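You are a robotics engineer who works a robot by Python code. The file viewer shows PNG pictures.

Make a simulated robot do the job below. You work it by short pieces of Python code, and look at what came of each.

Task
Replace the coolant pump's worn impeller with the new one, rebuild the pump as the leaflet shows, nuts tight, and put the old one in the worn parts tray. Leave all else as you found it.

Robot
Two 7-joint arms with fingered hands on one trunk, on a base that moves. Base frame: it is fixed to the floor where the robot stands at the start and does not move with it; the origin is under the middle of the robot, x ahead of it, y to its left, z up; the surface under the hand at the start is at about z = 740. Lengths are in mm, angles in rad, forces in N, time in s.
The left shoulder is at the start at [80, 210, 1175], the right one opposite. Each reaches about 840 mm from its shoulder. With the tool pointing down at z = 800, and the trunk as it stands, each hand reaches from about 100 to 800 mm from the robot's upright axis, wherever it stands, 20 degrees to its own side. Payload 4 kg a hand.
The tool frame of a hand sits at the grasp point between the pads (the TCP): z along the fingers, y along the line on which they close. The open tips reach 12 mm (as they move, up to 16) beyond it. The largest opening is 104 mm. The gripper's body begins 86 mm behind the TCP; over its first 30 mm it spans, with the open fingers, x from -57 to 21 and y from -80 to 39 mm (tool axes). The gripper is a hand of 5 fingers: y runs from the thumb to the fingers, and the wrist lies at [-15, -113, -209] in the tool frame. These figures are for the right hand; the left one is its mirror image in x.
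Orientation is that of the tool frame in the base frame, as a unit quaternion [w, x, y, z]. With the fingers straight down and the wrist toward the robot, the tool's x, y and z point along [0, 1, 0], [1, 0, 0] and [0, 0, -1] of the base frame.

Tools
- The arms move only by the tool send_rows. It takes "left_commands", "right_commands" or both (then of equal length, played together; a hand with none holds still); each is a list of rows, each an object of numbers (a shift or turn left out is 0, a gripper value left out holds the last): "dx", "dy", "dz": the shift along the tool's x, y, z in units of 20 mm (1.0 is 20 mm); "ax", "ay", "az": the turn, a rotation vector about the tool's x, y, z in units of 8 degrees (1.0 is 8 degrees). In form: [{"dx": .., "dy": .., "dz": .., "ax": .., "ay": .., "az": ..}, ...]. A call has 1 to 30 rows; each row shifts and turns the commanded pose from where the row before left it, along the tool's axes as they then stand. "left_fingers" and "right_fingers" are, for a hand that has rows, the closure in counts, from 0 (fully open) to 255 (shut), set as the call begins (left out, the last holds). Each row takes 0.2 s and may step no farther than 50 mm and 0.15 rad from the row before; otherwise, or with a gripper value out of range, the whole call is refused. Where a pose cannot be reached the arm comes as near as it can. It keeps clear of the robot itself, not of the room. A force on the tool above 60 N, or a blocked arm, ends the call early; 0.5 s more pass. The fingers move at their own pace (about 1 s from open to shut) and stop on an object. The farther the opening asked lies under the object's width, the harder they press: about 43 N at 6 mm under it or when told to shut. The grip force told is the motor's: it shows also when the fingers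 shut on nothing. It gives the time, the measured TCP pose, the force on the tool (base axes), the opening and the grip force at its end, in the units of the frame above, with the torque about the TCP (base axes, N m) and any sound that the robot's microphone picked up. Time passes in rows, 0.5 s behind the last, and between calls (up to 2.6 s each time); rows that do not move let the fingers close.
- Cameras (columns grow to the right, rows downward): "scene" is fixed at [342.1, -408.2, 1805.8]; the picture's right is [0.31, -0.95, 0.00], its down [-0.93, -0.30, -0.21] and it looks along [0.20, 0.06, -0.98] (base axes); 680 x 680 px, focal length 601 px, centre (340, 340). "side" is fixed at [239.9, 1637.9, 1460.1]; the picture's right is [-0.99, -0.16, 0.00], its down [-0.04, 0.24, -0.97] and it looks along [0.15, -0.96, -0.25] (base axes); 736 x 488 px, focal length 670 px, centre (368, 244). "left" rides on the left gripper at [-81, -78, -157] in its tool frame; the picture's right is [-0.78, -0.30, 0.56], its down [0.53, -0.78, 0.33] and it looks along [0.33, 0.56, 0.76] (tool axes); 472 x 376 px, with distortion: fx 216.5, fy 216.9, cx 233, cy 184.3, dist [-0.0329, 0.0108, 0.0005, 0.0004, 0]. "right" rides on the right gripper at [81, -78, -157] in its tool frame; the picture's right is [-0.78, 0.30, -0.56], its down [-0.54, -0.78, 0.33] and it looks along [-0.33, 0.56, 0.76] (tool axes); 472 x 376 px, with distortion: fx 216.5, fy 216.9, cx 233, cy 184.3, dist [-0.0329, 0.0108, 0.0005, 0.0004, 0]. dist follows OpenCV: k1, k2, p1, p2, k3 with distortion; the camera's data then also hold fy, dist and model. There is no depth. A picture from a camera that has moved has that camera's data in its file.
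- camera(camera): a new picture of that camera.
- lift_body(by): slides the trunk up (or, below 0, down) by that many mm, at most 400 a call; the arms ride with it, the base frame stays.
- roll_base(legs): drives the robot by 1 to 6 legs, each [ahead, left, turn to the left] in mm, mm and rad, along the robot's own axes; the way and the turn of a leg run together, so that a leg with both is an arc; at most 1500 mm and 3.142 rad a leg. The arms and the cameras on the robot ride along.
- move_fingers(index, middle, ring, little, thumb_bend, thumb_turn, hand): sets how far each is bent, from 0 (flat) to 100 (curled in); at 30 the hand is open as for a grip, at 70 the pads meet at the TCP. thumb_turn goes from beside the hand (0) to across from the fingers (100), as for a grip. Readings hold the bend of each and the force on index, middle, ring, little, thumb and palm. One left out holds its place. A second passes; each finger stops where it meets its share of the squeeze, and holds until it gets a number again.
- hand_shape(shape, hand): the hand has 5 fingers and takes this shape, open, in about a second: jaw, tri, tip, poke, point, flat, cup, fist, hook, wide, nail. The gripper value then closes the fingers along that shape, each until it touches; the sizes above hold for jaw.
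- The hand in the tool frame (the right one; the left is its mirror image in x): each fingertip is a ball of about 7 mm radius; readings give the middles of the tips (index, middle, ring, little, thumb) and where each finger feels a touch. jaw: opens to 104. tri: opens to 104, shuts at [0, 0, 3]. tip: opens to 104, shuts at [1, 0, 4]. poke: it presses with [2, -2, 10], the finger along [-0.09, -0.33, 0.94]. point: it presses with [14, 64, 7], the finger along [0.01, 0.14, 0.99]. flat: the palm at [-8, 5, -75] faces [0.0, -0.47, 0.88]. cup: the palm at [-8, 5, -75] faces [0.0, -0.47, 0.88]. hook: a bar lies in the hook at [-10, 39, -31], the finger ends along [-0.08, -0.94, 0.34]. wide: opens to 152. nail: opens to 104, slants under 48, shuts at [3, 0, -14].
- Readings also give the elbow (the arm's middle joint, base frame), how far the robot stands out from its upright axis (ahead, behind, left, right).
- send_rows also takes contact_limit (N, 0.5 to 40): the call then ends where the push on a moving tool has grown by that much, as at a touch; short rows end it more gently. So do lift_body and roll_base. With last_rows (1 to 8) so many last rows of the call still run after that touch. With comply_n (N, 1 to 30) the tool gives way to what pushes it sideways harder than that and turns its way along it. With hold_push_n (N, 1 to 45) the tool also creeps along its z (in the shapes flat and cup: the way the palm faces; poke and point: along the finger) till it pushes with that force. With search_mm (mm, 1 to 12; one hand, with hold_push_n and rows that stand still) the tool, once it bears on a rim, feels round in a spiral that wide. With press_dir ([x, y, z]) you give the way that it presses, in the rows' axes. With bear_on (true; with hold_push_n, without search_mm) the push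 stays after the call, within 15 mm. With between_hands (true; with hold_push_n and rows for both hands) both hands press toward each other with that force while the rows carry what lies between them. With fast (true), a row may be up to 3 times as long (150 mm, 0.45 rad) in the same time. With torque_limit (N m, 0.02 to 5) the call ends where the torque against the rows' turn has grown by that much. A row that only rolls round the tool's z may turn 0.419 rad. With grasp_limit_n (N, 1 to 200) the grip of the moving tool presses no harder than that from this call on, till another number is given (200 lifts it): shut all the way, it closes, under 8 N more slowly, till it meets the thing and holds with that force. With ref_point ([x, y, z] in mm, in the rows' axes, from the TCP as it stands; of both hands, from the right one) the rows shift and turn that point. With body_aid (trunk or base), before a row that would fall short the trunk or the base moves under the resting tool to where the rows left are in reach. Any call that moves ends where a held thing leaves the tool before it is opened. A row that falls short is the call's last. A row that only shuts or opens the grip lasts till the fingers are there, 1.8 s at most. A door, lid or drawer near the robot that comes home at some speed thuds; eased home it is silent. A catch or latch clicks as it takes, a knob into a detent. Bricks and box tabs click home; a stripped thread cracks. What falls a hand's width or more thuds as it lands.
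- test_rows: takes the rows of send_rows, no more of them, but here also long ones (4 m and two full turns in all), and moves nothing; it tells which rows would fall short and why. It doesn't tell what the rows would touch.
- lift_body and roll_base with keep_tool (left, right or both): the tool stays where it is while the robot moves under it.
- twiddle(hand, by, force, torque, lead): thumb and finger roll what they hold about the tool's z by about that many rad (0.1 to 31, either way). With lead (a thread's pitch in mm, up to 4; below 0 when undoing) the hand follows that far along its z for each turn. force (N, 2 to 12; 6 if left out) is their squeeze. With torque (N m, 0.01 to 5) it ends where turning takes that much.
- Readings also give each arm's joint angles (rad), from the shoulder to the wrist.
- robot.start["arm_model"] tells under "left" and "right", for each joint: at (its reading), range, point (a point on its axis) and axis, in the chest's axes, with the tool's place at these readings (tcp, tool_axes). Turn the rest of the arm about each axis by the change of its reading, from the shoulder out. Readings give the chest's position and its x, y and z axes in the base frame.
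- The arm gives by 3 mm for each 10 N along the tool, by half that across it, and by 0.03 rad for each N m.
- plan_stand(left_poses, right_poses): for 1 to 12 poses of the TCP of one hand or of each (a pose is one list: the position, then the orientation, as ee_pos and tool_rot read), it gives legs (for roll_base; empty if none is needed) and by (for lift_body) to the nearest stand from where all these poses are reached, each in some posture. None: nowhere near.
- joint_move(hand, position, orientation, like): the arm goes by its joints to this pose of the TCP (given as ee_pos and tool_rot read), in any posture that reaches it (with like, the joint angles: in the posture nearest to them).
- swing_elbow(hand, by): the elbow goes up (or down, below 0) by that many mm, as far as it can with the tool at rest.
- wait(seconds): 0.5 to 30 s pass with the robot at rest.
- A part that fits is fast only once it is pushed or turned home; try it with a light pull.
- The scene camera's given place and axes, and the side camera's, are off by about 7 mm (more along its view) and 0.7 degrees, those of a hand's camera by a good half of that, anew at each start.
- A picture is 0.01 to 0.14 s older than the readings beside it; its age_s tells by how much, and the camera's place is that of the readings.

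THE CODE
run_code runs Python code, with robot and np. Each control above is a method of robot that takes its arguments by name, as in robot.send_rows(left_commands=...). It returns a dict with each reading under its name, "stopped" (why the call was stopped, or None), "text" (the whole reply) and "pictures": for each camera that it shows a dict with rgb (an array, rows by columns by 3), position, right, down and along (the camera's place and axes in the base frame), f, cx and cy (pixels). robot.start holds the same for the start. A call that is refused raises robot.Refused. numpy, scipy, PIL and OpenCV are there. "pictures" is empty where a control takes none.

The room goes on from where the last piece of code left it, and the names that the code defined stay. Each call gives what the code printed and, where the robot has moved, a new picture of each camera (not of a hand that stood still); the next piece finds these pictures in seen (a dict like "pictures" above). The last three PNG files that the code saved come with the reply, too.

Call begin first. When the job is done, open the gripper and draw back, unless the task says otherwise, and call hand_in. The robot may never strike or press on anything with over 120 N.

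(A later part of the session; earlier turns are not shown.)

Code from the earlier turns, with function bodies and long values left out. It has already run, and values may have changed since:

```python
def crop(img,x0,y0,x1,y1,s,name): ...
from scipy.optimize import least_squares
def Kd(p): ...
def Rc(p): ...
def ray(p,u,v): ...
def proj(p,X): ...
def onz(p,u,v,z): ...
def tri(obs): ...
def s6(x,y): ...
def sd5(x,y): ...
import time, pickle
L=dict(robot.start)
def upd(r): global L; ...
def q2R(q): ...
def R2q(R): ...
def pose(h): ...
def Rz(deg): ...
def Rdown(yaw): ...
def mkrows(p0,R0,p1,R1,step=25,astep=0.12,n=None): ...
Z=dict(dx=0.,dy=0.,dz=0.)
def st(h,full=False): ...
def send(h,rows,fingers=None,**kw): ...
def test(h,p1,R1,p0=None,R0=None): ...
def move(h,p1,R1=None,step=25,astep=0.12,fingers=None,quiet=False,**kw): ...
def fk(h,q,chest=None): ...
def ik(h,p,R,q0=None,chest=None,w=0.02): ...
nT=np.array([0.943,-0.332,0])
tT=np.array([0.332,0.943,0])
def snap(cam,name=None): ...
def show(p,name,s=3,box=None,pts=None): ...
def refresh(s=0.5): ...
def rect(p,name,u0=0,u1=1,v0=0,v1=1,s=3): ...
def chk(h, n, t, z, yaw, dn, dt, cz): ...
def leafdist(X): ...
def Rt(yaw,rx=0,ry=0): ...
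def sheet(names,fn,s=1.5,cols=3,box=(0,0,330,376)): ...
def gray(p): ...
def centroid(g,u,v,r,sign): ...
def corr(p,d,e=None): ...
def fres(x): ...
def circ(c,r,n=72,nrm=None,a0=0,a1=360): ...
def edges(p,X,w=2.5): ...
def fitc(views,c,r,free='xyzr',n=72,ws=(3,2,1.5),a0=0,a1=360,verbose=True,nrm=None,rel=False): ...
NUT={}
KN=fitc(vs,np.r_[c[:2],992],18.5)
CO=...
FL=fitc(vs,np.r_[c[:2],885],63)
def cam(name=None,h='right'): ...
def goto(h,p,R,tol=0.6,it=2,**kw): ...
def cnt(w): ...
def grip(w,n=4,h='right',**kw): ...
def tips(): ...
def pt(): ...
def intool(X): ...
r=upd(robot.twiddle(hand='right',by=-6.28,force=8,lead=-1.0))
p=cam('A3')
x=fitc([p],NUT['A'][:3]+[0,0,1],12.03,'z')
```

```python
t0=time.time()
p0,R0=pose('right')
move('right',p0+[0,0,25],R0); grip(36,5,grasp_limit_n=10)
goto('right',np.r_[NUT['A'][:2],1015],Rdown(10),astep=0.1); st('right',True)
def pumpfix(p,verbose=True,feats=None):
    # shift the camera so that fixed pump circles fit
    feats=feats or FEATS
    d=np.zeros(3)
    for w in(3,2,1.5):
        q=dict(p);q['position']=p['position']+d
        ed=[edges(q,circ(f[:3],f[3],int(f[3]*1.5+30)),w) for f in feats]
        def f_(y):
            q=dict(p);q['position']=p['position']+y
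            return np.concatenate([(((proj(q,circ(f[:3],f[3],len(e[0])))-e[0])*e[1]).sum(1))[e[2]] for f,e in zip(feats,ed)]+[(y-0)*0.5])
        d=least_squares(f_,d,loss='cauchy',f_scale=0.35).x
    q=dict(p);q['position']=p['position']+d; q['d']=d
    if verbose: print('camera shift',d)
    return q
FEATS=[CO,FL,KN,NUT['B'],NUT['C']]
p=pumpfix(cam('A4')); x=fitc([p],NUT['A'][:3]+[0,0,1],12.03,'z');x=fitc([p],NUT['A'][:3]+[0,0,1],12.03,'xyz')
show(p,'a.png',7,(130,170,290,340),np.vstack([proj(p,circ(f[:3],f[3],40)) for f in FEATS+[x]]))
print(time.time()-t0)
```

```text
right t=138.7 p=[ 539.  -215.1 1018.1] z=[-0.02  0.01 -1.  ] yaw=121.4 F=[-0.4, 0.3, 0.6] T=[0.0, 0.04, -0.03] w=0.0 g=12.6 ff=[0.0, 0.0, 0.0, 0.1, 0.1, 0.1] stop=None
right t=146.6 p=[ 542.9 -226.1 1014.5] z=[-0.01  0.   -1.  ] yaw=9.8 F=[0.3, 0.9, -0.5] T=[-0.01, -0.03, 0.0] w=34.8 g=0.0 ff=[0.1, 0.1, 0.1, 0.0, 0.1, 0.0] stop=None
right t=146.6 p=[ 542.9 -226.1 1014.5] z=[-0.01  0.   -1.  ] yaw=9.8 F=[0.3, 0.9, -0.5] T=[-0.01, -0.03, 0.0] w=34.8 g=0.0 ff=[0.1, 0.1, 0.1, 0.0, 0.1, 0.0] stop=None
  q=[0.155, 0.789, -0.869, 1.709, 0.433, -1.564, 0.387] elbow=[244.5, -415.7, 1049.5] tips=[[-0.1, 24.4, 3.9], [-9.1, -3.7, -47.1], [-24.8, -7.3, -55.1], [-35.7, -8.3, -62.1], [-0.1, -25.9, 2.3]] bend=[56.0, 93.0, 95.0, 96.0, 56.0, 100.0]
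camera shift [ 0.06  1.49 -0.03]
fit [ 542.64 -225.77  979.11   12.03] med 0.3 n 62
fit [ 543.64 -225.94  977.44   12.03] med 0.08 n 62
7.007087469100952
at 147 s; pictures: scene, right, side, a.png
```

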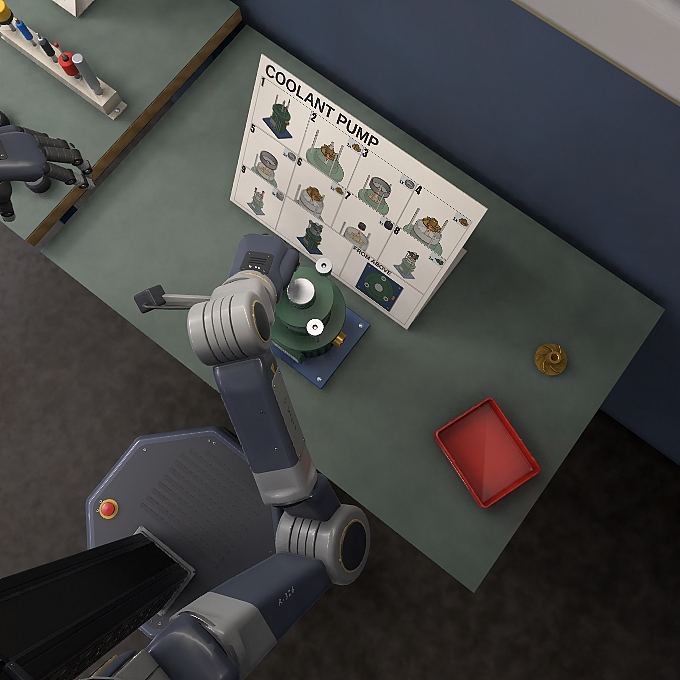

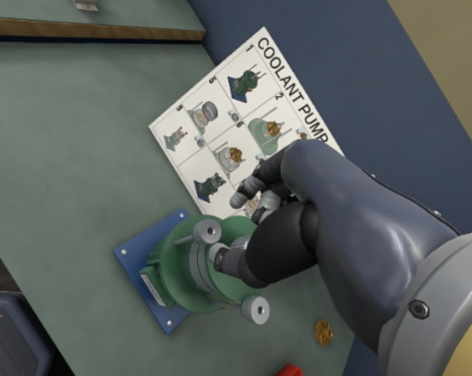

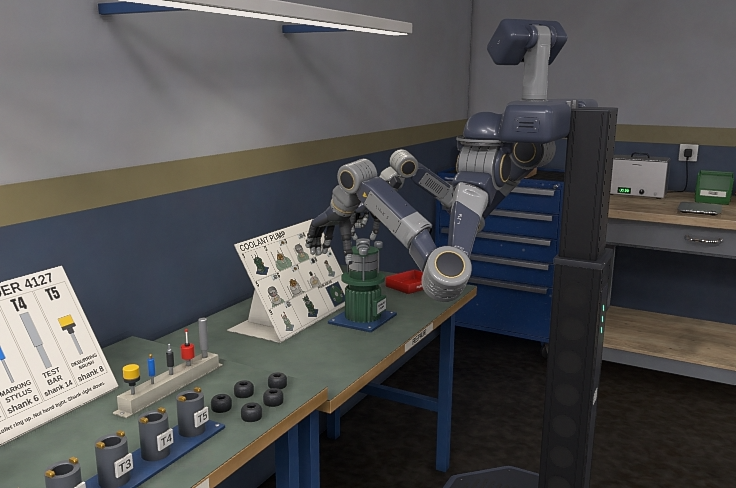

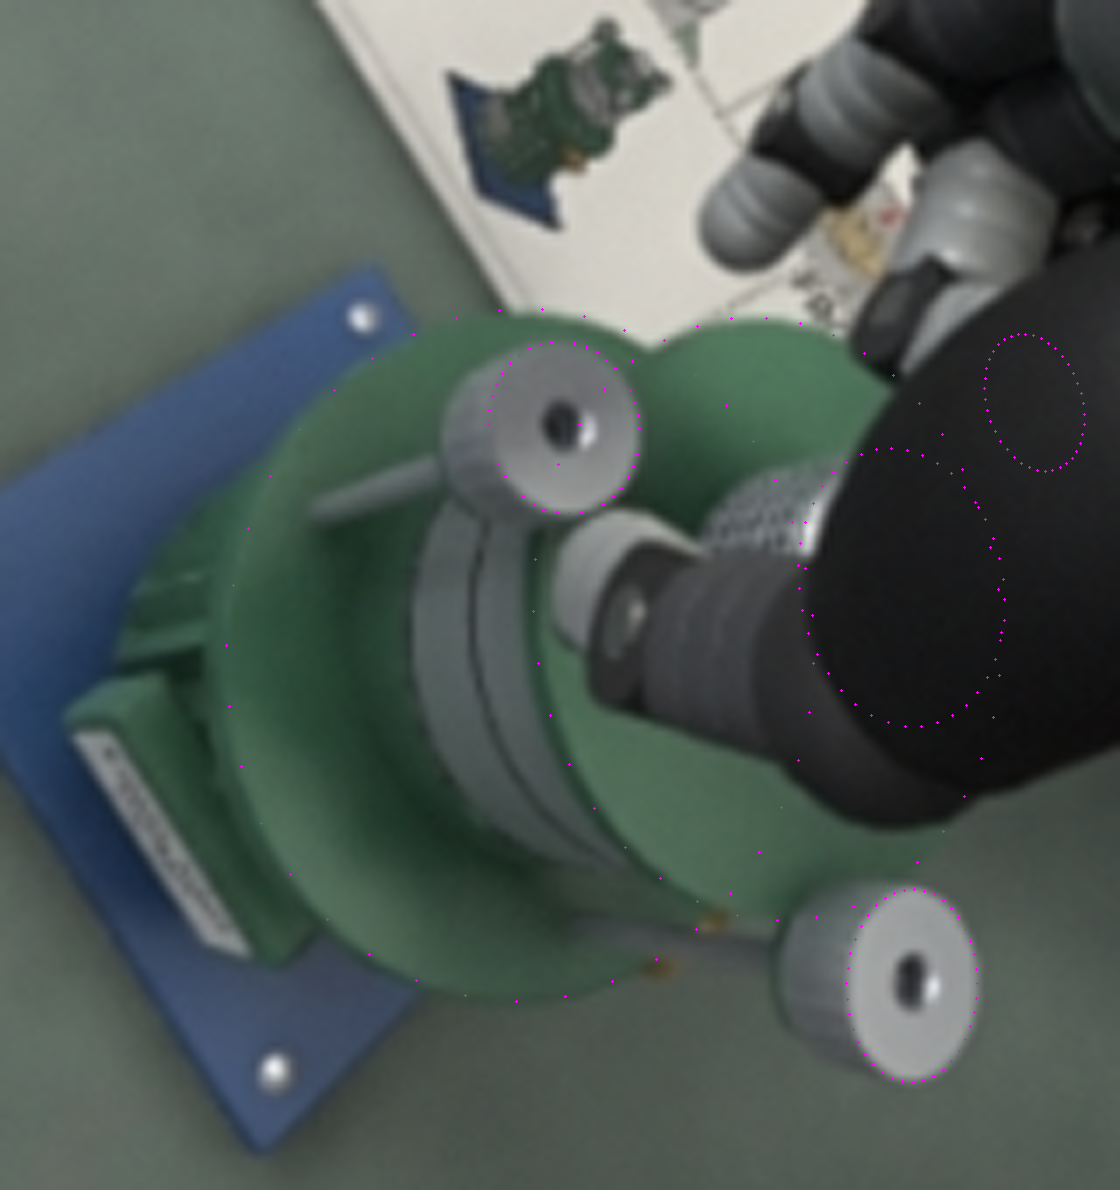

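```python
def turnrows(deg,rise=0,astep=8):
    # deg>0: counter-clockwise seen from above (undo); rise in mm upward
    n=int(np.ceil(abs(deg)/astep)); return [dict(az=-deg/n/8,dz=-rise/n/20) for _ in range(n)]
def F(): return np.array(L['right_wrist_force'])
def T(): return np.array(L['right_torque'])
def yaw():
    R=pose('right')[1]; return np.degrees(np.arctan2(R[1,1],R[0,1]))
def brief(tag=''):
    p,R=pose('right'); a,b=tips(); print(f"{tag} p={np.round(p,1)} yaw={yaw():.0f} F={F()} T={T()} w={L['right_width']} mid={np.round((a+b)/2,1)} ff={L['right_finger forces'][0],L['right_finger forces'][4]}",L['stopped'] or '', [l for l in L['text'].split('\n') if 'sound' in l or 'heard' in l or 'click' in l] or '')
def undo_stroke(xy,z,y0,y1,pitch=1.0,wopen=34,wclose=8,glim=10,pull=1.5,name=None):
    r=move('right',np.r_[xy,z],Rdown(y0),astep=0.14,quiet=True,step=6)
    if r['stopped']: return 'stop'
    refresh(); a,b=pose('right')
    if np.linalg.norm(a-np.r_[xy,z])>1.0: send('right',mkrows(a,b,np.r_[xy,z],Rdown(y0))+[Z])
    if name: cam(name)
    send('right',[Z]*5,fingers=cnt(wclose),grasp_limit_n=glim); brief(' grip')
    if L['right_width']<wclose+4: return 'empty'
    r=send('right',[dict(dz=-pull/20)]+turnrows(y1-y0,pitch*(y1-y0)/360)+[Z]*4); brief(' turn')
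    if r['stopped']: return 'stop'
    if F()[2]>-1.5:
        send('right',[dict(dz=-0.075)]+[Z]*4); brief(' pull')
        if F()[2]>-1.5: return 'free'
    send('right',[dict(dz=pull/20)]+[Z]*3,fingers=cnt(wopen))
    return 'on'
xyA=NUT['A'][:2]
goto('right',np.r_[xyA,990],Rdown(-30))
for i in range(4):
    s_=undo_stroke(xyA,976,-30,55,name=f'UA{i}'); print(i,s_)
    if s_!='on': break
p=pumpfix(cam('A5')); x=fitc([p],NUT['A'][:3]+[0,0,1],12.03,'z')
show(p,'a.png',7,(130,170,290,340),np.vstack([proj(p,circ(f[:3],f[3],40)) for f in FEATS+[x]]))
```

```text
right t=149.6 p=[ 542.9 -227.   990.3] z=[-0. -0. -1.] yaw=-30.0 F=[-0.2, -0.3, -0.7] T=[0.03, 0.01, 0.01] w=34.8 g=0.0 ff=[0.0, 0.0, 0.1, 0.0, 0.0, 0.1] stop=None
 grip p=[ 542.8 -225.5  976.1] yaw=-30 F=[1.2 0.2 0.4] T=[-0.02  0.   -0.03] w=20.4 mid=[ 0.8 -0.4  3.4] ff=(8.9, 8.1)  
 turn p=[ 542.9 -225.5  977. ] yaw=55 F=[-0.5  0.3  1. ] T=[-0.01  0.   -0.03] w=17.3 mid=[ 0.9 -0.6  3.6] ff=(8.1, 8.4)  
 pull p=[ 542.7 -225.6  977.3] yaw=55 F=[ 0.7 -0.6 -0.9] T=[-0.03 -0.01 -0.01] w=17.3 mid=[ 0.6 -0.2  4.2] ff=(8.8, 7.8)  
0 free
camera shift [ 1.95 -1.43 -1.03]
fit [ 542.64 -225.77  979.25   12.03] med 0.28 n 58
at 157 s; pictures: scene, right, side, a.png
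```

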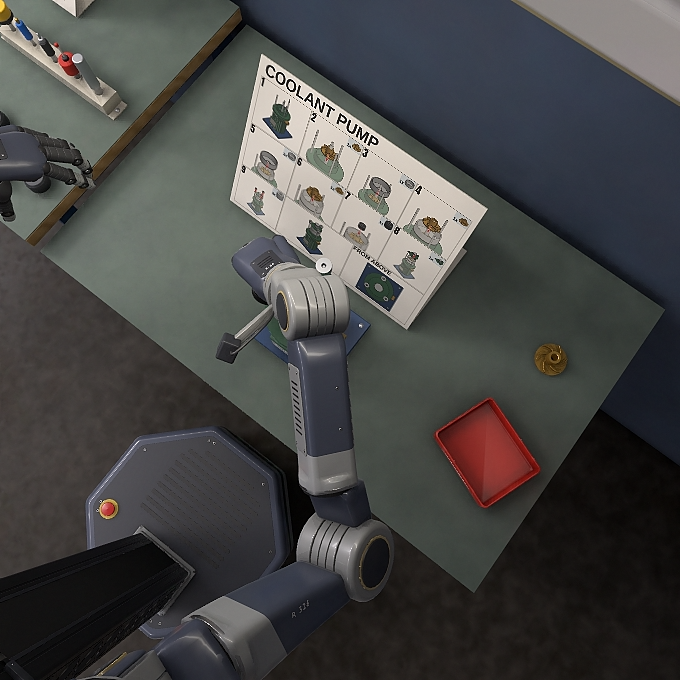

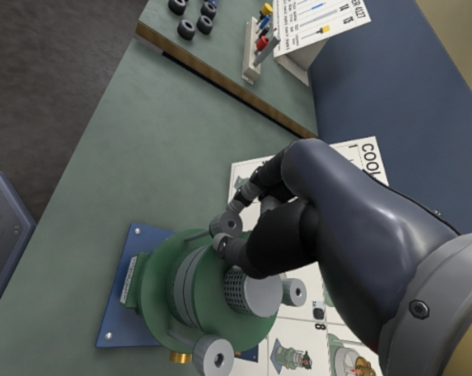

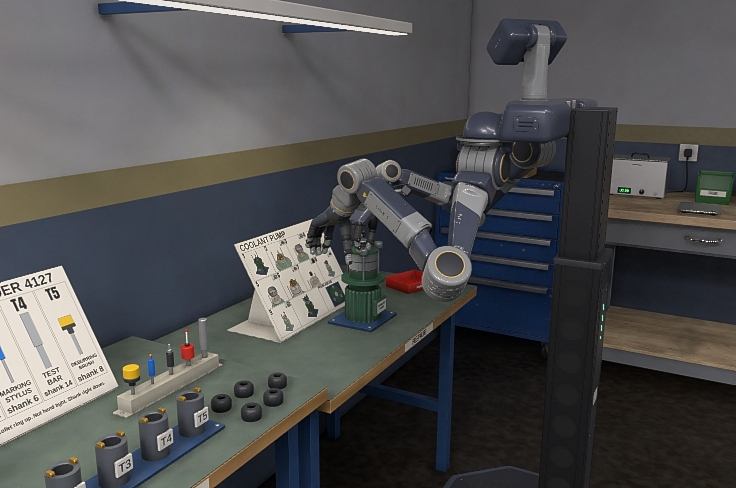

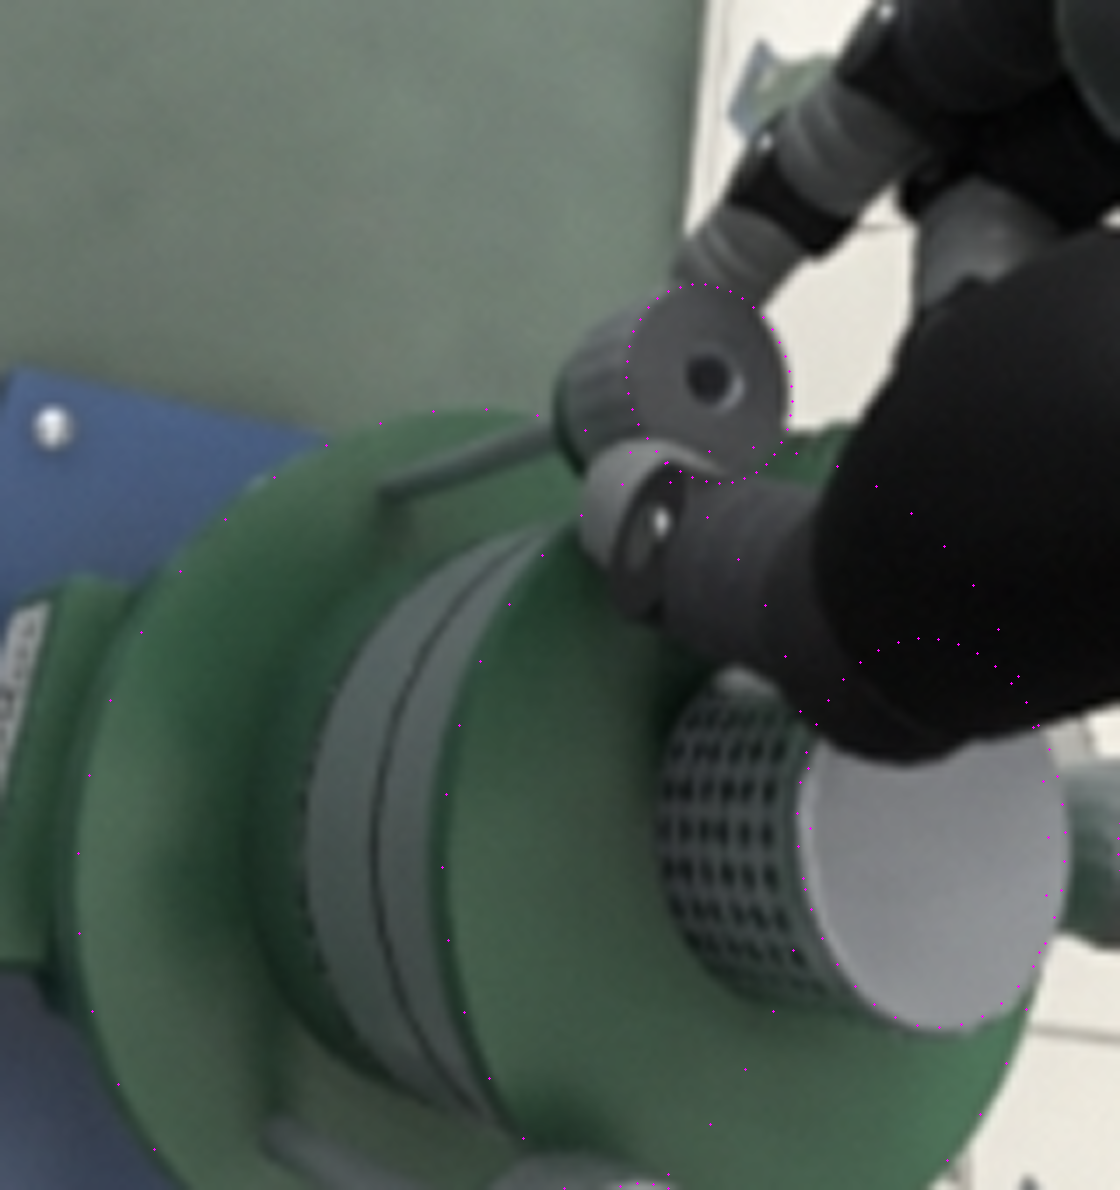

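```python
for i in range(4):
    send('right',[dict(dz=-0.05)]+[Z]*4); brief('pull'); print(L['chest position'])
    if F()[2]<-4: break
print(L['text'][-900:])
```

```text
pull p=[ 542.3 -226.1  978.1] yaw=55 F=[ 1.2  1.  -3.2] T=[ 0.   -0.03  0.04] w=17.2 mid=[ 0.6 -0.2  4.2] ff=(8.6, 7.2)  
[70.4, -81.3, 1267.0]
pull p=[ 542.3 -226.1  978.3] yaw=55 F=[ 1.2  0.8 -4.5] T=[ 0.02 -0.03 -0.02] w=17.2 mid=[ 0.6 -0.2  4.2] ff=(8.4, 7.2)  
[70.5, -81.3, 1267.0]
0.301, 0.954, 0.002]
right_wrist_force: [1.2, 0.8, -4.5]
right_mean force: [1.16, 0.47, -4.59]
right_torque: [0.02, -0.03, -0.02]
right_width: 17.2
right_grip_force: 10.5
right_shape: tip
right_bend: [62.0, 100.0, 100.0, 100.0, 64.0, 100.0]
right_finger forces: [8.4, 0.1, 0.0, 0.1, 7.2, 0.1]
right_fingertips: [[0.7, 16.4, 4.4], [-7.2, -1.6, -59.3], [-24.7, -5.4, -64.6], [-37.7, -5.0, -70.4], [0.6, -16.7, 4.1]]
right_touch: [[2.8, 12.6, 3.7], -, -, -, [-0.8, -11.7, 2.8]]
right_joint angles: [0.286, 0.848, -0.92, 1.463, 1.028, -1.393, -0.522]
right_elbow: [240.2, -447.7, 1064.6]
right joints allow a turn about the tool's z of: [1.92, -1.92]
trunk travel left (down, up): [-643.0, 197.0]
robot x, y, heading: [68.7, -83.4, -0.336]
stands out: [562.0, 270.0, 508.0, 358.0]
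chest position: [70.5, -81.3, 1267.0]
chest axes: [[0.9436, -0.331, -0.0031], [0.331, 0.9436, -0.0011], [0.0033, 0.0, 1.0]]
at 160 s; pictures: scene, side
```

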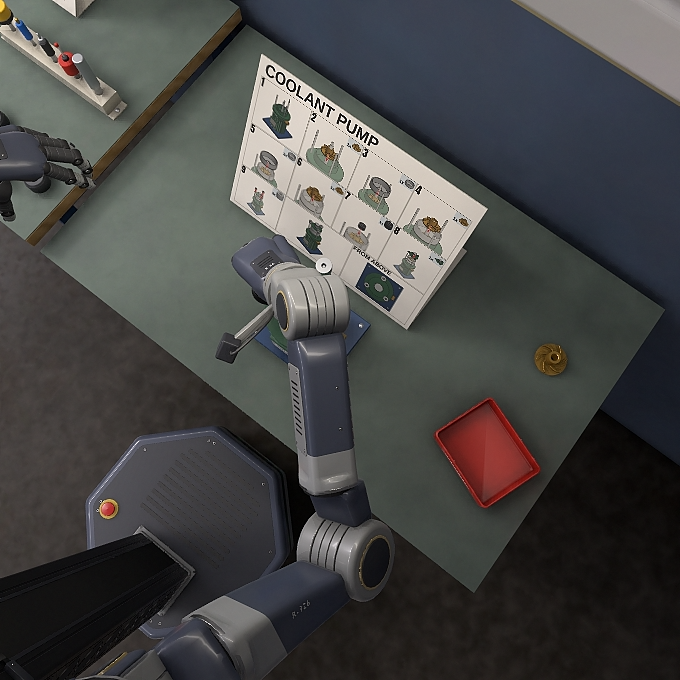

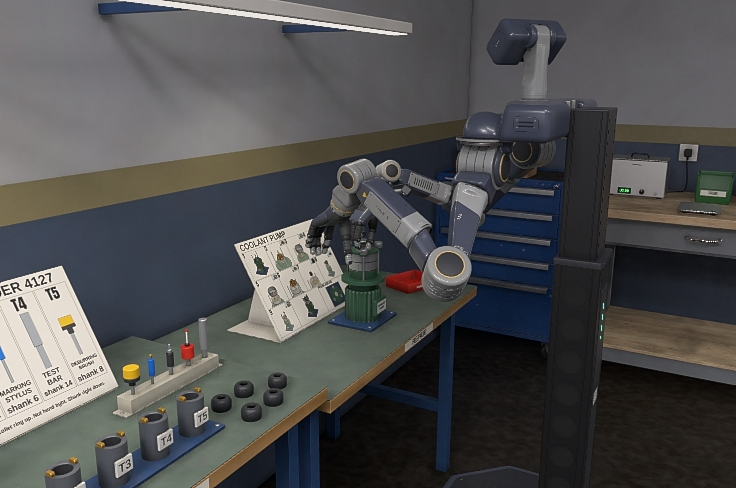

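```python
def MF(): return np.array(L.get('right_mean force',L['right_wrist_force']))
def pulltest(thr=2.5,maxrise=5.5):
    z0=pose('right')[0][2]; tot=0
    for i in range(7):
        d=2.5 if i==0 else 1.3
        send('right',[dict(dz=-d/20)]+[Z]*3); tot+=d
        if MF()[2]<-thr: return False,tot
        if pose('right')[0][2]-z0>maxrise: return True,tot
    return True,tot
def nutz(k,zguess,name=None,r=12.03):
    p=pumpfix(cam(name),verbose=False)
    return fitc([p],np.r_[NUT[k][:2],zguess],r,'z',verbose=False)[2],p
def undo_stroke(k,ztop,y0,y1,pitch=1.0,wopen=34,wclose=8,glim=10,dz=3.0):
    xy=NUT[k][:2]; tg=np.r_[xy,ztop-dz]
    r=move('right',tg,Rdown(y0),astep=0.14,quiet=True,step=6)
    if r['stopped']: return 'stop',ztop
    refresh(); a,b=pose('right')
    if np.linalg.norm(a-tg)>1.2: send('right',mkrows(a,b,tg,Rdown(y0))+[Z])
    zm,p=nutz(k,ztop,'last')
    send('right',[Z]*5,fingers=cnt(wclose),grasp_limit_n=glim); g0=pose('right')[0]
    if L['right_width']<wclose+4: brief('empty'); return 'empty',zm
    r=send('right',turnrows(y1-y0,pitch*(y1-y0)/360)+[Z]*2); brief(f' ztop {zm:.1f} grip {np.round(g0,1)} turn')
    if r['stopped']: return 'stop',zm
    free,tot=pulltest()
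    if free: brief(' FREE'); return 'free',zm
    send('right',[dict(dz=(tot-1)/20),Z]); send('right',[Z]*3,fingers=cnt(wopen))
    return 'on',zm
send('right',[dict(dz=0.15),Z]); grip(34,4)
FEATS=[CO,FL,KN,NUT['B'],NUT['C']]
zt=979.3; NS={'A':1}
for i in range(8):
    s_,zm=undo_stroke('A',zt,-30,55); NS['A']+=1
    if abs(zm-zt)<2.5: zt=0.5*zt+0.5*zm+0.3
    if s_!='on': break
print(s_,zt,NS)
p=pumpfix(cam('A5')); x=fitc([p],np.r_[xyA,zt],12.03,'z')
show(p,'a.png',7,(130,170,290,340),np.vstack([proj(p,circ(f[:3],f[3],40)) for f in FEATS+[x]]))
```

```text
ztop 980.2 grip [ 542.7 -225.7  975.2] turn p=[ 542.9 -225.4  975.5] yaw=55 F=[-2.1  0.   0.5] T=[-0.03  0.01 -0.02] w=20.3 mid=[ 0.3 -1.5  3.4] ff=(8.3, 9.2)  
 ztop 982.6 grip [ 543.  -225.6  977.5] turn p=[ 543.1 -224.8  977.7] yaw=55 F=[2.3 0.1 1.3] T=[-0.03 -0.03 -0.04] w=18.9 mid=[ 0.3 -0.8  3. ] ff=(9.4, 8.0)  
 ztop 982.1 grip [ 542.8 -227.   973.7] turn p=[ 544.1 -225.   976.8] yaw=55 F=[ 3.6  0.6 -0.1] T=[ 0.02 -0.05 -0.01] w=17.8 mid=[ 0.8 -1.3  2.7] ff=(10.7, 7.3)  
 ztop 983.3 grip [ 543.5 -228.8  977.8] turn p=[ 545.7 -226.7  978.6] yaw=55 F=[ 2.6 -0.7  0.6] T=[ 0.    0.03 -0.03] w=17.9 mid=[-0.7 -1.1  3.5] ff=(9.3, 7.6)  
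 ztop 982.9 grip [ 542.  -226.6  977.5] turn p=[ 545.5 -226.2  977.5] yaw=55 F=[ 2.2 -0.5  0.1] T=[ 0.02 -0.05 -0.01] w=19.8 mid=[ 0.4 -0.2  2.6] ff=(8.8, 7.2)  
 ztop 982.8 grip [ 543.1 -225.6  979. ] turn p=[ 543.5 -225.6  979.7] yaw=55 F=[ 1.6 -2.   0.1] T=[-0.01  0.   -0.06] w=15.3 mid=[ 0.2 -0.2  3.4] ff=(9.0, 9.7)  
 ztop 982.1 grip [ 542.7 -227.4  980.2] turn p=[ 543.2 -225.8  980.4] yaw=55 F=[ 1.7  1.5 -0.3] T=[ 0.    0.   -0.02] w=19.3 mid=[-0.2 -0.   3.2] ff=(9.0, 7.1)  
 ztop 981.8 grip [ 542.5 -227.8  979.9] turn p=[ 543.7 -226.3  981.2] yaw=55 F=[ 1.8  0.3 -0.3] T=[ 0.02 -0.02 -0.02] w=20.8 mid=[0.4 0.1 2.8] ff=(9.7, 7.4)  
on 982.677744527381 {'A': 9}
camera shift [0.5  0.16 0.22]
fit [ 542.64 -225.77  981.03   12.03] med 0.15 n 68
at 254 s; pictures: scene, right, side, a.png
```

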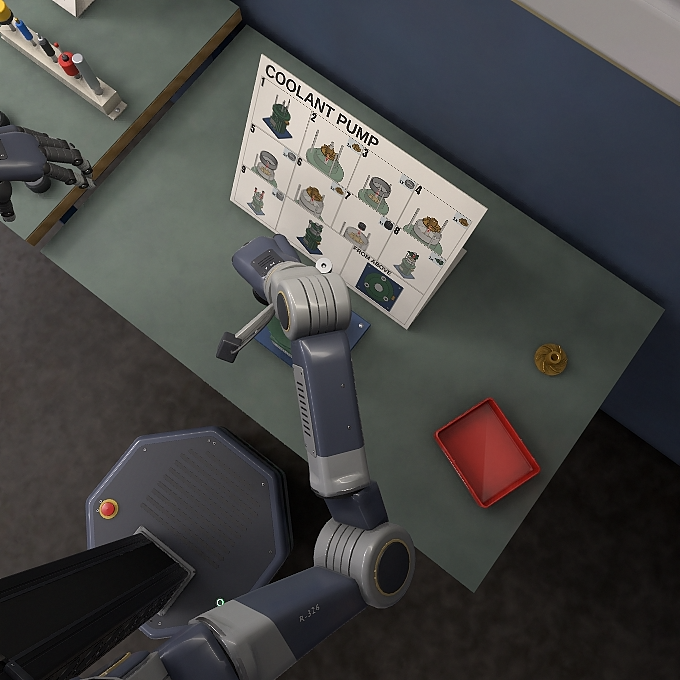

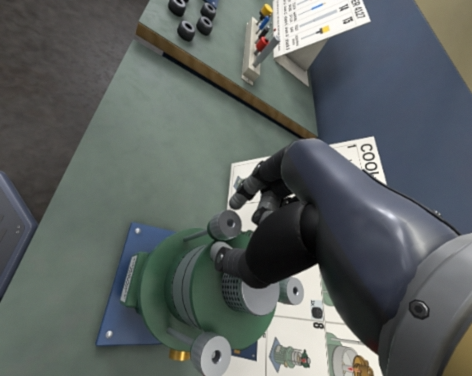

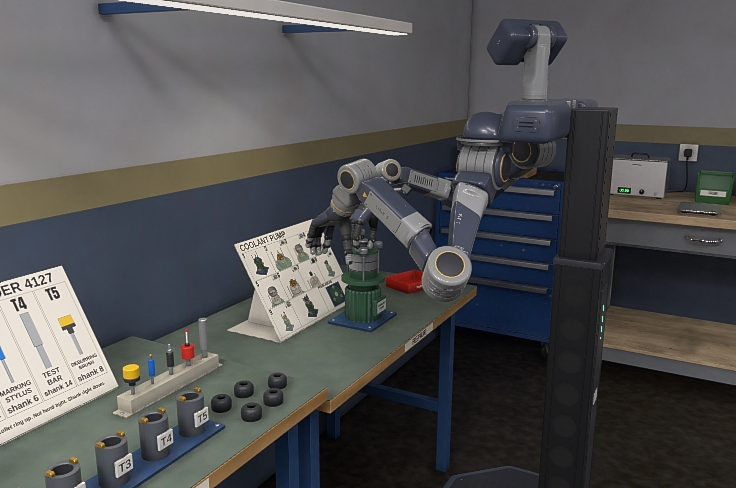

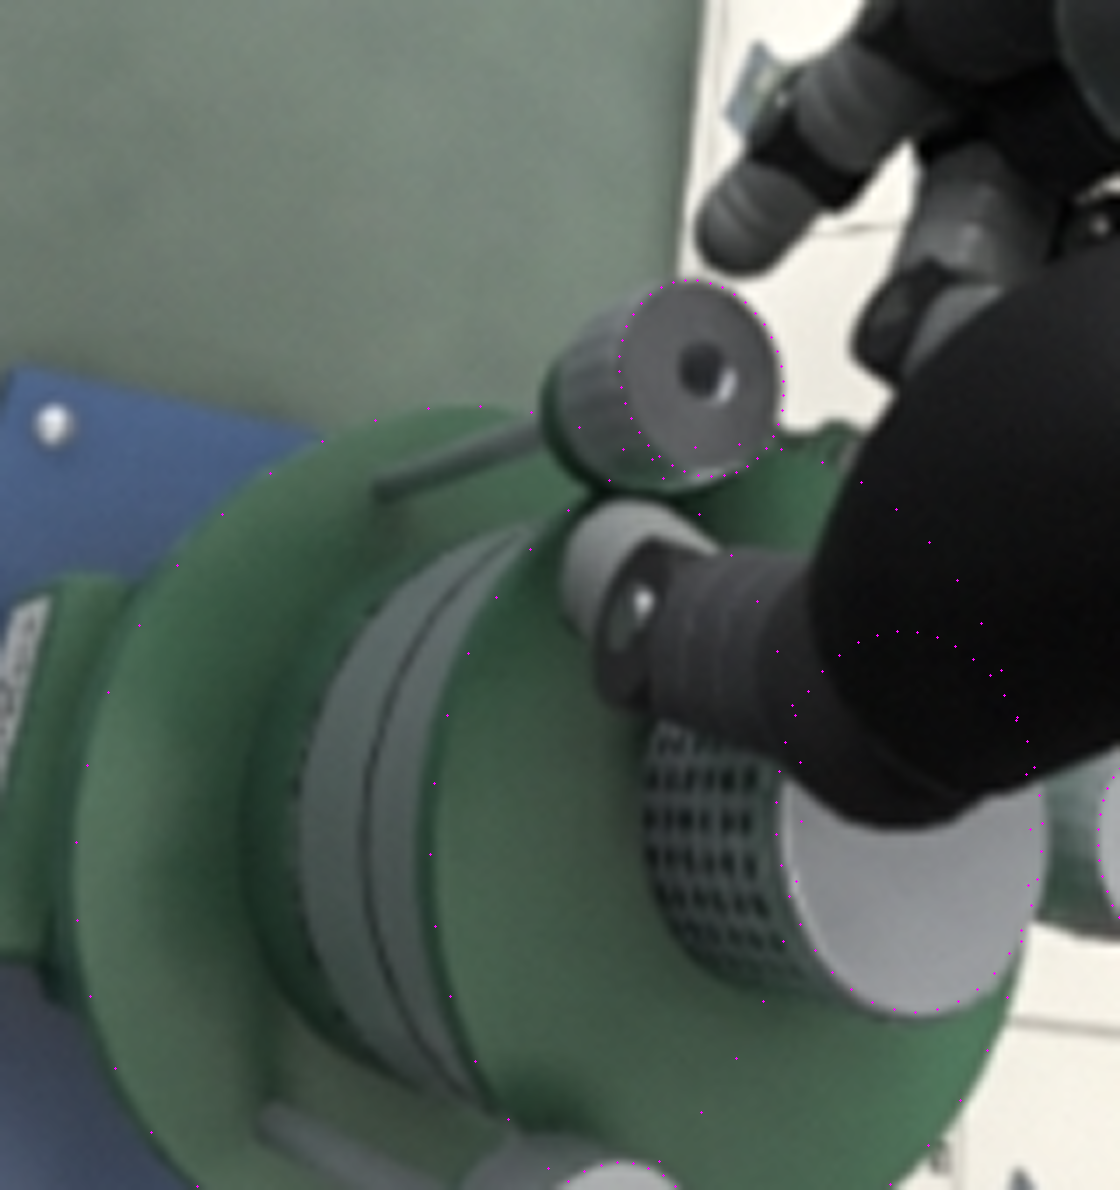

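```python
def shiftrow(dv):
    R=pose('right')[1]; d=R.T@np.array(dv,float)/20; return dict(dx=float(d[0]),dy=float(d[1]),dz=float(d[2]))
def undo_cycle(k,ztop,deg,test=True,pitch=1.0,wopen=33,wclose=8,glim=10,dz=3.0,meas=True,xy=None):
    # starts open at the stroke's END yaw; turns back, grips, turns
    xy=NUT[k][:2] if xy is None else xy
    r=send('right',turnrows(-deg,0,astep=12)+[Z])
    if r['stopped']: brief(); return 'stop',ztop
    e=np.r_[xy,ztop-dz]-pose('right')[0]
    c=np.where(abs(e)>0.7,e*0.6,0)
    send('right',[shiftrow(c)]+[Z]*3,fingers=cnt(wclose),grasp_limit_n=glim); g0=pose('right')[0]
    if L['right_width']<wclose+4: brief('empty'); return 'empty',ztop
    r=send('right',turnrows(deg,pitch*deg/360)+[Z]); f=F(); p1=pose('right')[0]; tq=T()[2]
    if r['stopped']: brief(); return 'stop',ztop
    tot=0
    if test:
        free,tot=pulltest()
        if free: brief(' FREE'); return 'free',ztop
        send('right',[dict(dz=tot/20)])
    send('right',[Z]*2,fingers=cnt(wopen))
    zm=nutz(k,ztop+0.25,'last')[0] if meas else ztop+pitch*deg/360
    print(f'{k}{NS[k]+1} z={zm:.1f} grip={np.round(g0-np.r_[xy,ztop],1)} end={np.round(p1-np.r_[xy,ztop],1)} yaw={yaw():.0f} F={f} Tz={tq} pull={tot:.1f}')
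    return 'on',zm
zt=981.0
t0=time.time()
for i in range(16):
    s_,zm=undo_cycle('A',zt,88); NS['A']+=1
    if s_!='on': break
    zt+=0.25
    if abs(zm-zt)<2.5: zt=0.6*zt+0.4*zm
print(s_,zt,NS,time.time()-t0)
p=pumpfix(cam('A5')); x=fitc([p],np.r_[xyA,zt],12.03,'z')
show(p,'a.png',7,(130,170,290,340),np.vstack([proj(p,circ(f[:3],f[3],40)) for f in FEATS+[x]]))
```

```text
A10 z=981.2 grip=[ 0.9 -0.2 -2.7] end=[ 0.5  0.4 -1.7] yaw=55 F=[ 1.9  0.9 -0.1] Tz=-0.04 pull=2.5
A11 z=981.4 grip=[ 0.7  1.2 -1.6] end=[-0.6  0.4 -3.5] yaw=55 F=[ 1.4  0.1 -0.4] Tz=-0.01 pull=2.5
A12 z=981.7 grip=[-0.6 -0.4 -2.9] end=[ 0.4  0.3 -2. ] yaw=55 F=[ 1.2  0.2 -0.4] Tz=-0.02 pull=3.8
A13 z=982.1 grip=[ 1.2  0.3 -2.4] end=[-0.4  1.7 -2.4] yaw=55 F=[ 1.4  1.  -0.8] Tz=0.02 pull=3.8
 FREE p=[ 541.6 -224.4  985.3] yaw=55 F=[-0.5  0.3  0.4] T=[ 0.   -0.03  0.04] w=20.7 mid=[ 0.3 -0.3  2.6] ff=(7.9, 8.0)  
free 981.9907518559664 {'A': 14} 71.9954903125763
camera shift [ 0.27 -0.18 -0.45]
fit [ 542.64 -225.77  987.33   12.03] med 0.44 n 52
at 305 s; pictures: scene, right, side, a.png
```

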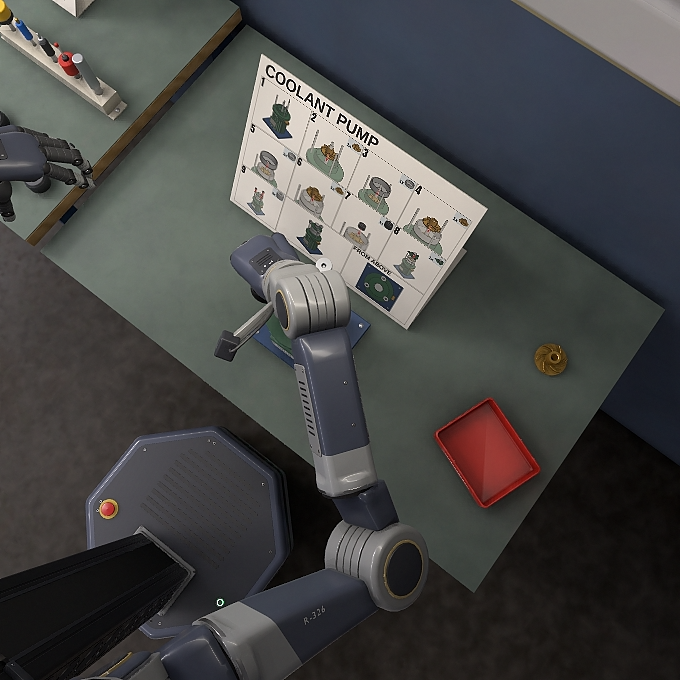

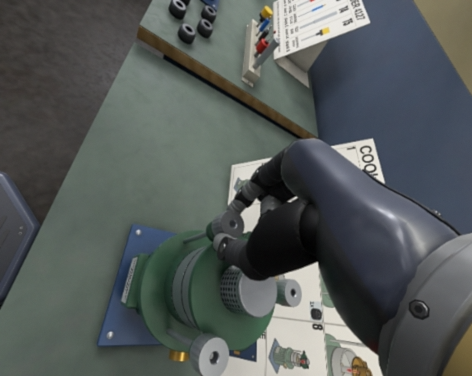

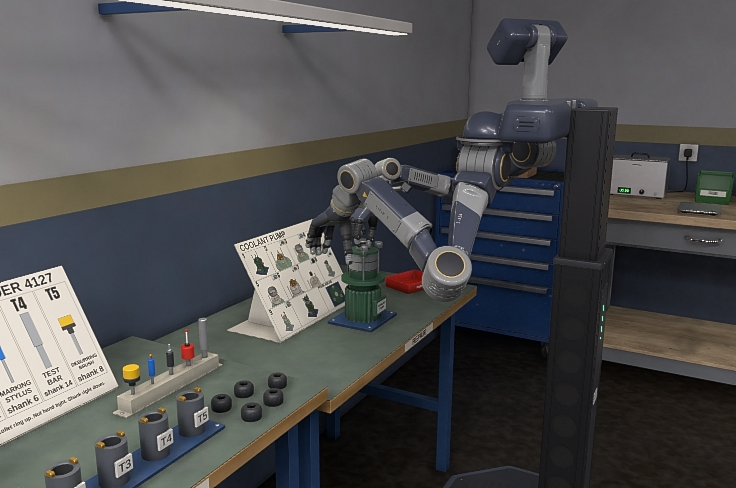

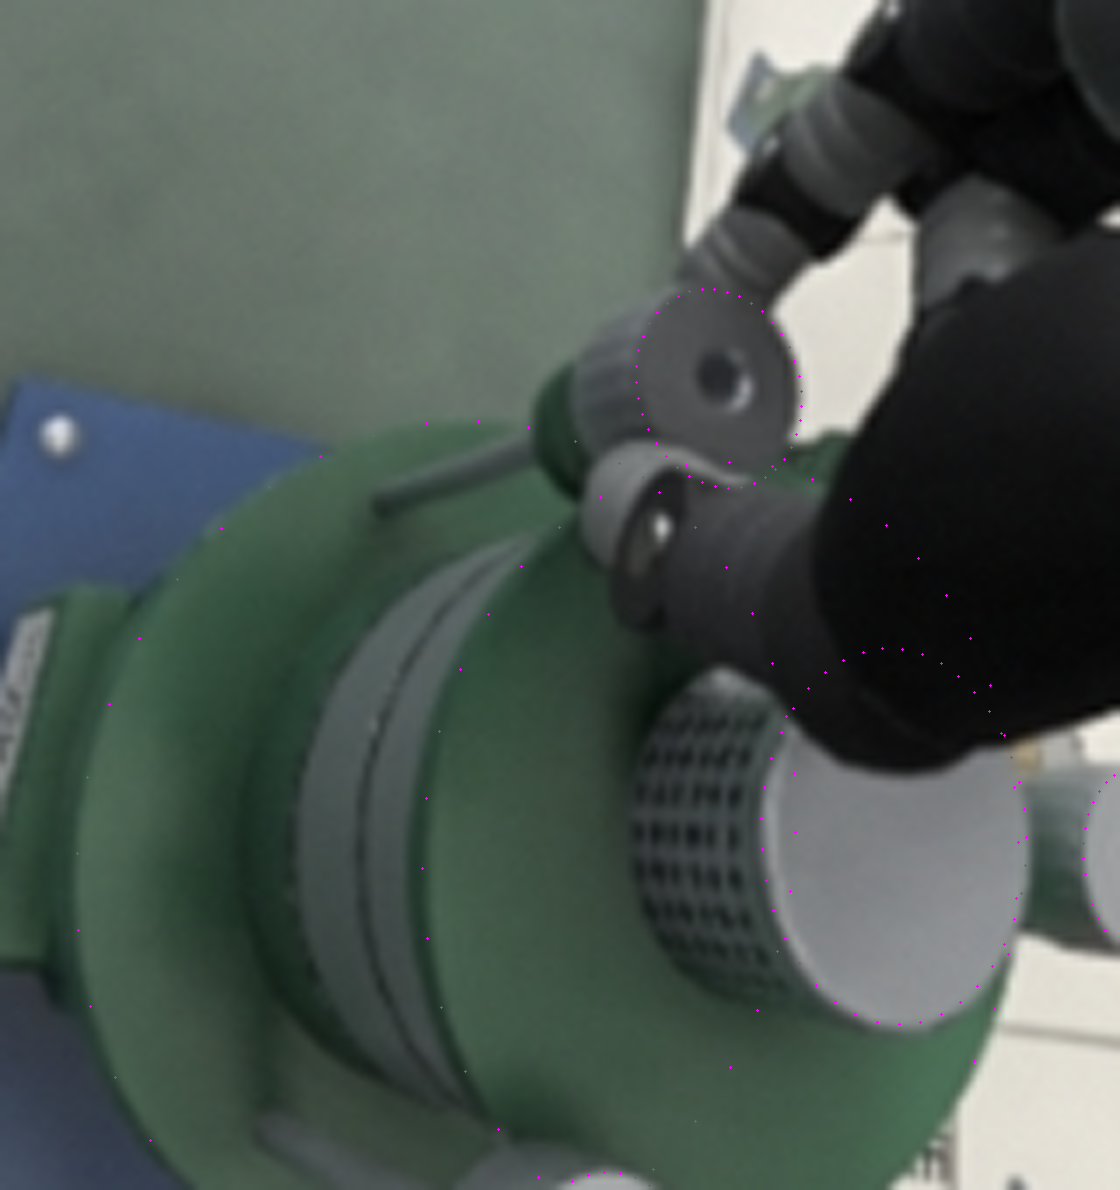

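```python
r=send('right',[dict(dz=-0.1)]*6+[dict(dz=-0.25)]*5,contact_limit=5); brief('lift')
refresh()
p=pumpfix(cam('A6'))
def held(p,r,c_tool,free='xyz'):
    a,R=pose('right'); a=a+p.get('d',0)
    x=fitc([p],a+R@np.array(c_tool,float),r,free,verbose=False); return (x[:3]-a)@R,x
ct,x=held(p,12.03,(0,0,-2.5)); print('nut top in tool',ct)
show(p,'a.png',9,(160,180,280,300),np.vstack([proj(p,circ(x[:3],x[3],40)),proj(p,[np.r_[xyA,z] for z in(962,966,970,974,978)])]))
```

```text
lift p=[ 542.2 -225.5 1022.4] yaw=55 F=[-0.1 -0.4 -0.5] T=[-0.01 -0.03  0.01] w=20.7 mid=[ 0.3 -0.3  2.6] ff=(7.9, 7.9)  
camera shift [-0.02  0.56 -0.13]
nut top in tool [-1.87  0.34 -1.95]
at 308 s; pictures: scene, right, side, a.png
```

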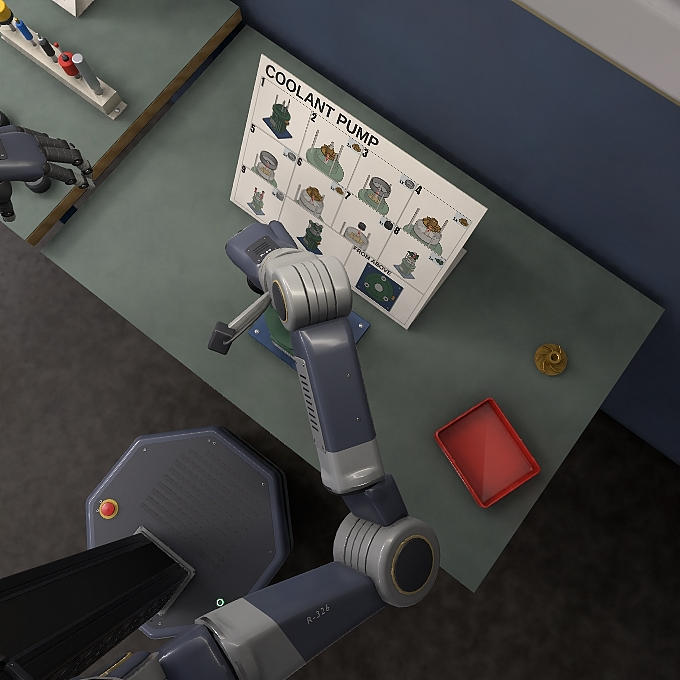

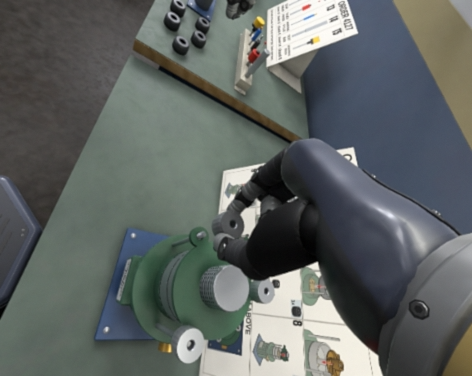

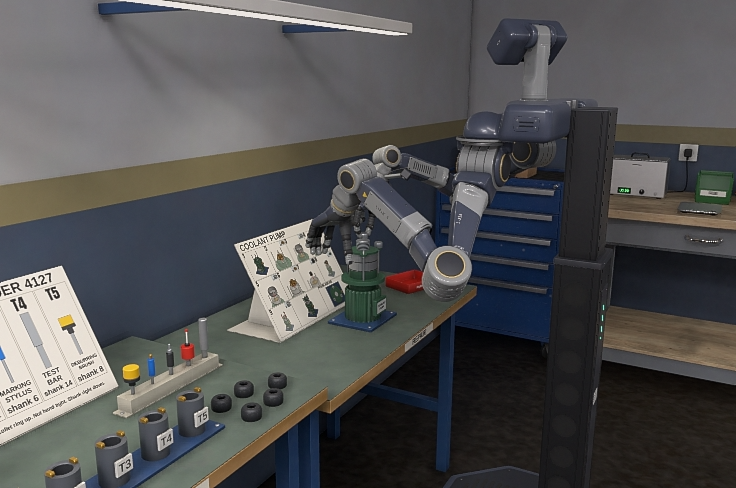

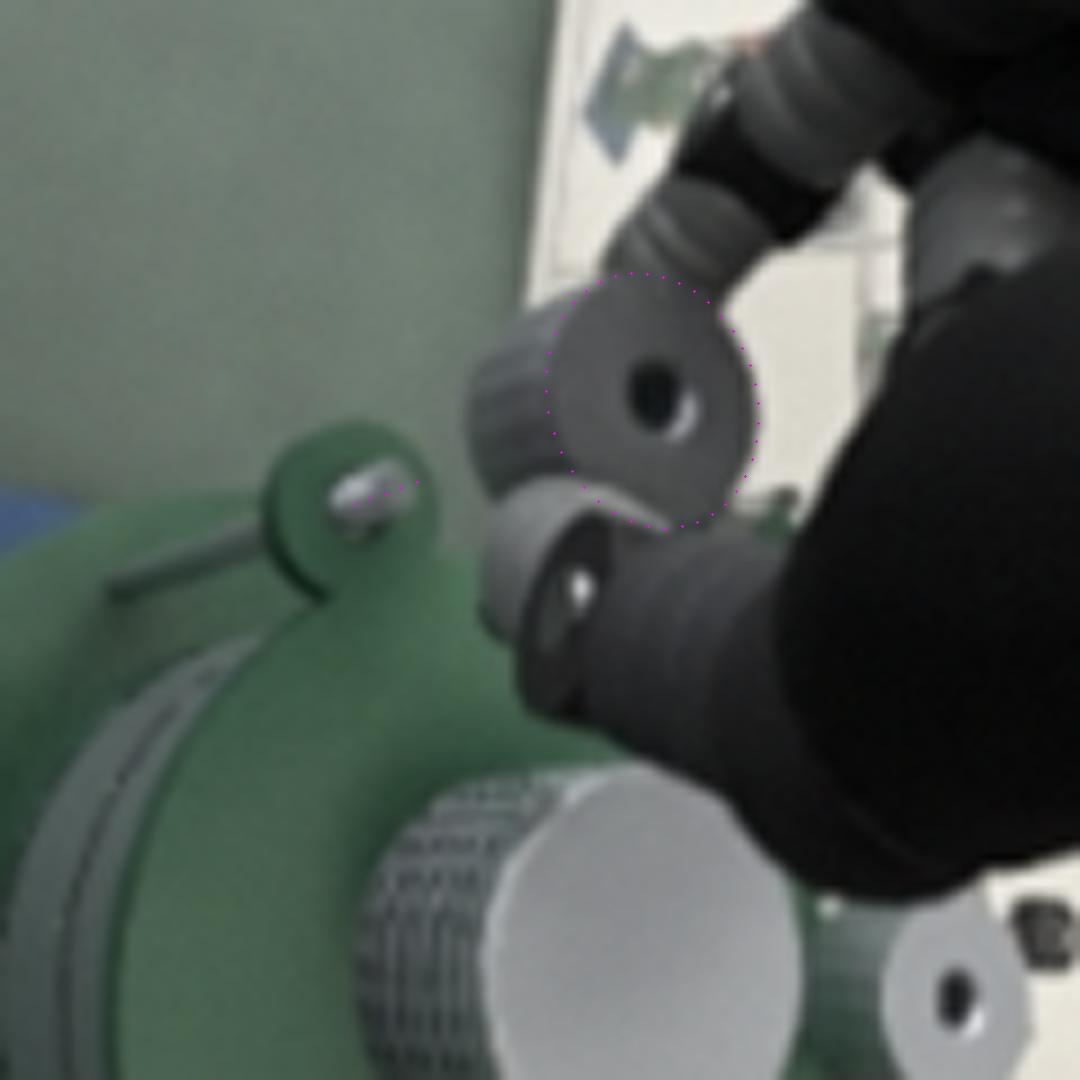

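```python
def nt(n,t,z=0): return n*nT+t*tT+np.array([0,0,z])
def touchdown(maxmm=25,lim=2.5,step=1.5):
    n=int(np.ceil(maxmm/step)); r=None
    while n>0:
        r=send('right',[dict(dz=step/20)]*min(n,30),contact_limit=lim); n-=30
        if r['stopped']: break
    s_=r['stopped']; refresh(); brief('down '+('touch' if s_ else 'NO TOUCH')); return bool(s_)
SPOT={'A':nt(505,-200),'B':nt(505,-245),'C':nt(505,-290),'S':nt(505,-335)}
move('right',SPOT['A']+[0,0,1030],Rdown(0))
move('right',SPOT['A']+[0,0,790],Rdown(0))
goto('right',SPOT['A']+[0,0,772],Rdown(0),tol=1.5)
p=cam('A7'); ct,x=held(p,12.03,(-1.8,0,-2)); print('nut top in tool',ct)
touchdown(25)
p=cam('A8'); ct,x=held(p,12.03,(-1.8,0,-2)); print('nut top in tool',ct,x)
show(p,'a.png',9,(160,180,280,300),proj(p,circ(x[:3],x[3],40)))
```

```text
right t=310.1 p=[ 409.7 -356.2 1031.4] z=[ 0.  0. -1.] yaw=-0.2 F=[1.0, -0.1, -0.6] T=[-0.01, 0.0, -0.03] w=21.0 g=10.1 ff=[7.8, 0.1, 0.0, 0.0, 7.8, 0.0] stop=None
right t=312.5 p=[ 411.6 -357.7  790.8] z=[-0. -0. -1.] yaw=0.6 F=[-0.4, 0.1, -0.7] T=[0.0, 0.01, 0.0] w=21.0 g=9.8 ff=[7.8, 0.1, 0.0, 0.0, 7.8, 0.1] stop=None
right t=315.0 p=[ 410.3 -357.5  771.4] z=[ 0.  0. -1.] yaw=0.2 F=[0.3, 0.6, -0.2] T=[0.01, 0.0, 0.0] w=21.4 g=9.8 ff=[7.9, 0.0, 0.0, 0.0, 7.9, 0.2] stop=None
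nut top in tool [ 0.9  -0.73 -3.44]
down touch p=[ 408.2 -356.7  752.3] yaw=0 F=[1.  0.2 0. ] T=[0.02 0.02 0.03] w=21.8 mid=[-0.2 -0.7  2.4] ff=(8.1, 8.2)  
nut top in tool [ 1.01 -0.85 -5.43] [ 407.33 -355.7   757.72   12.03]
at 319 s; pictures: scene, right, side, a.png
```

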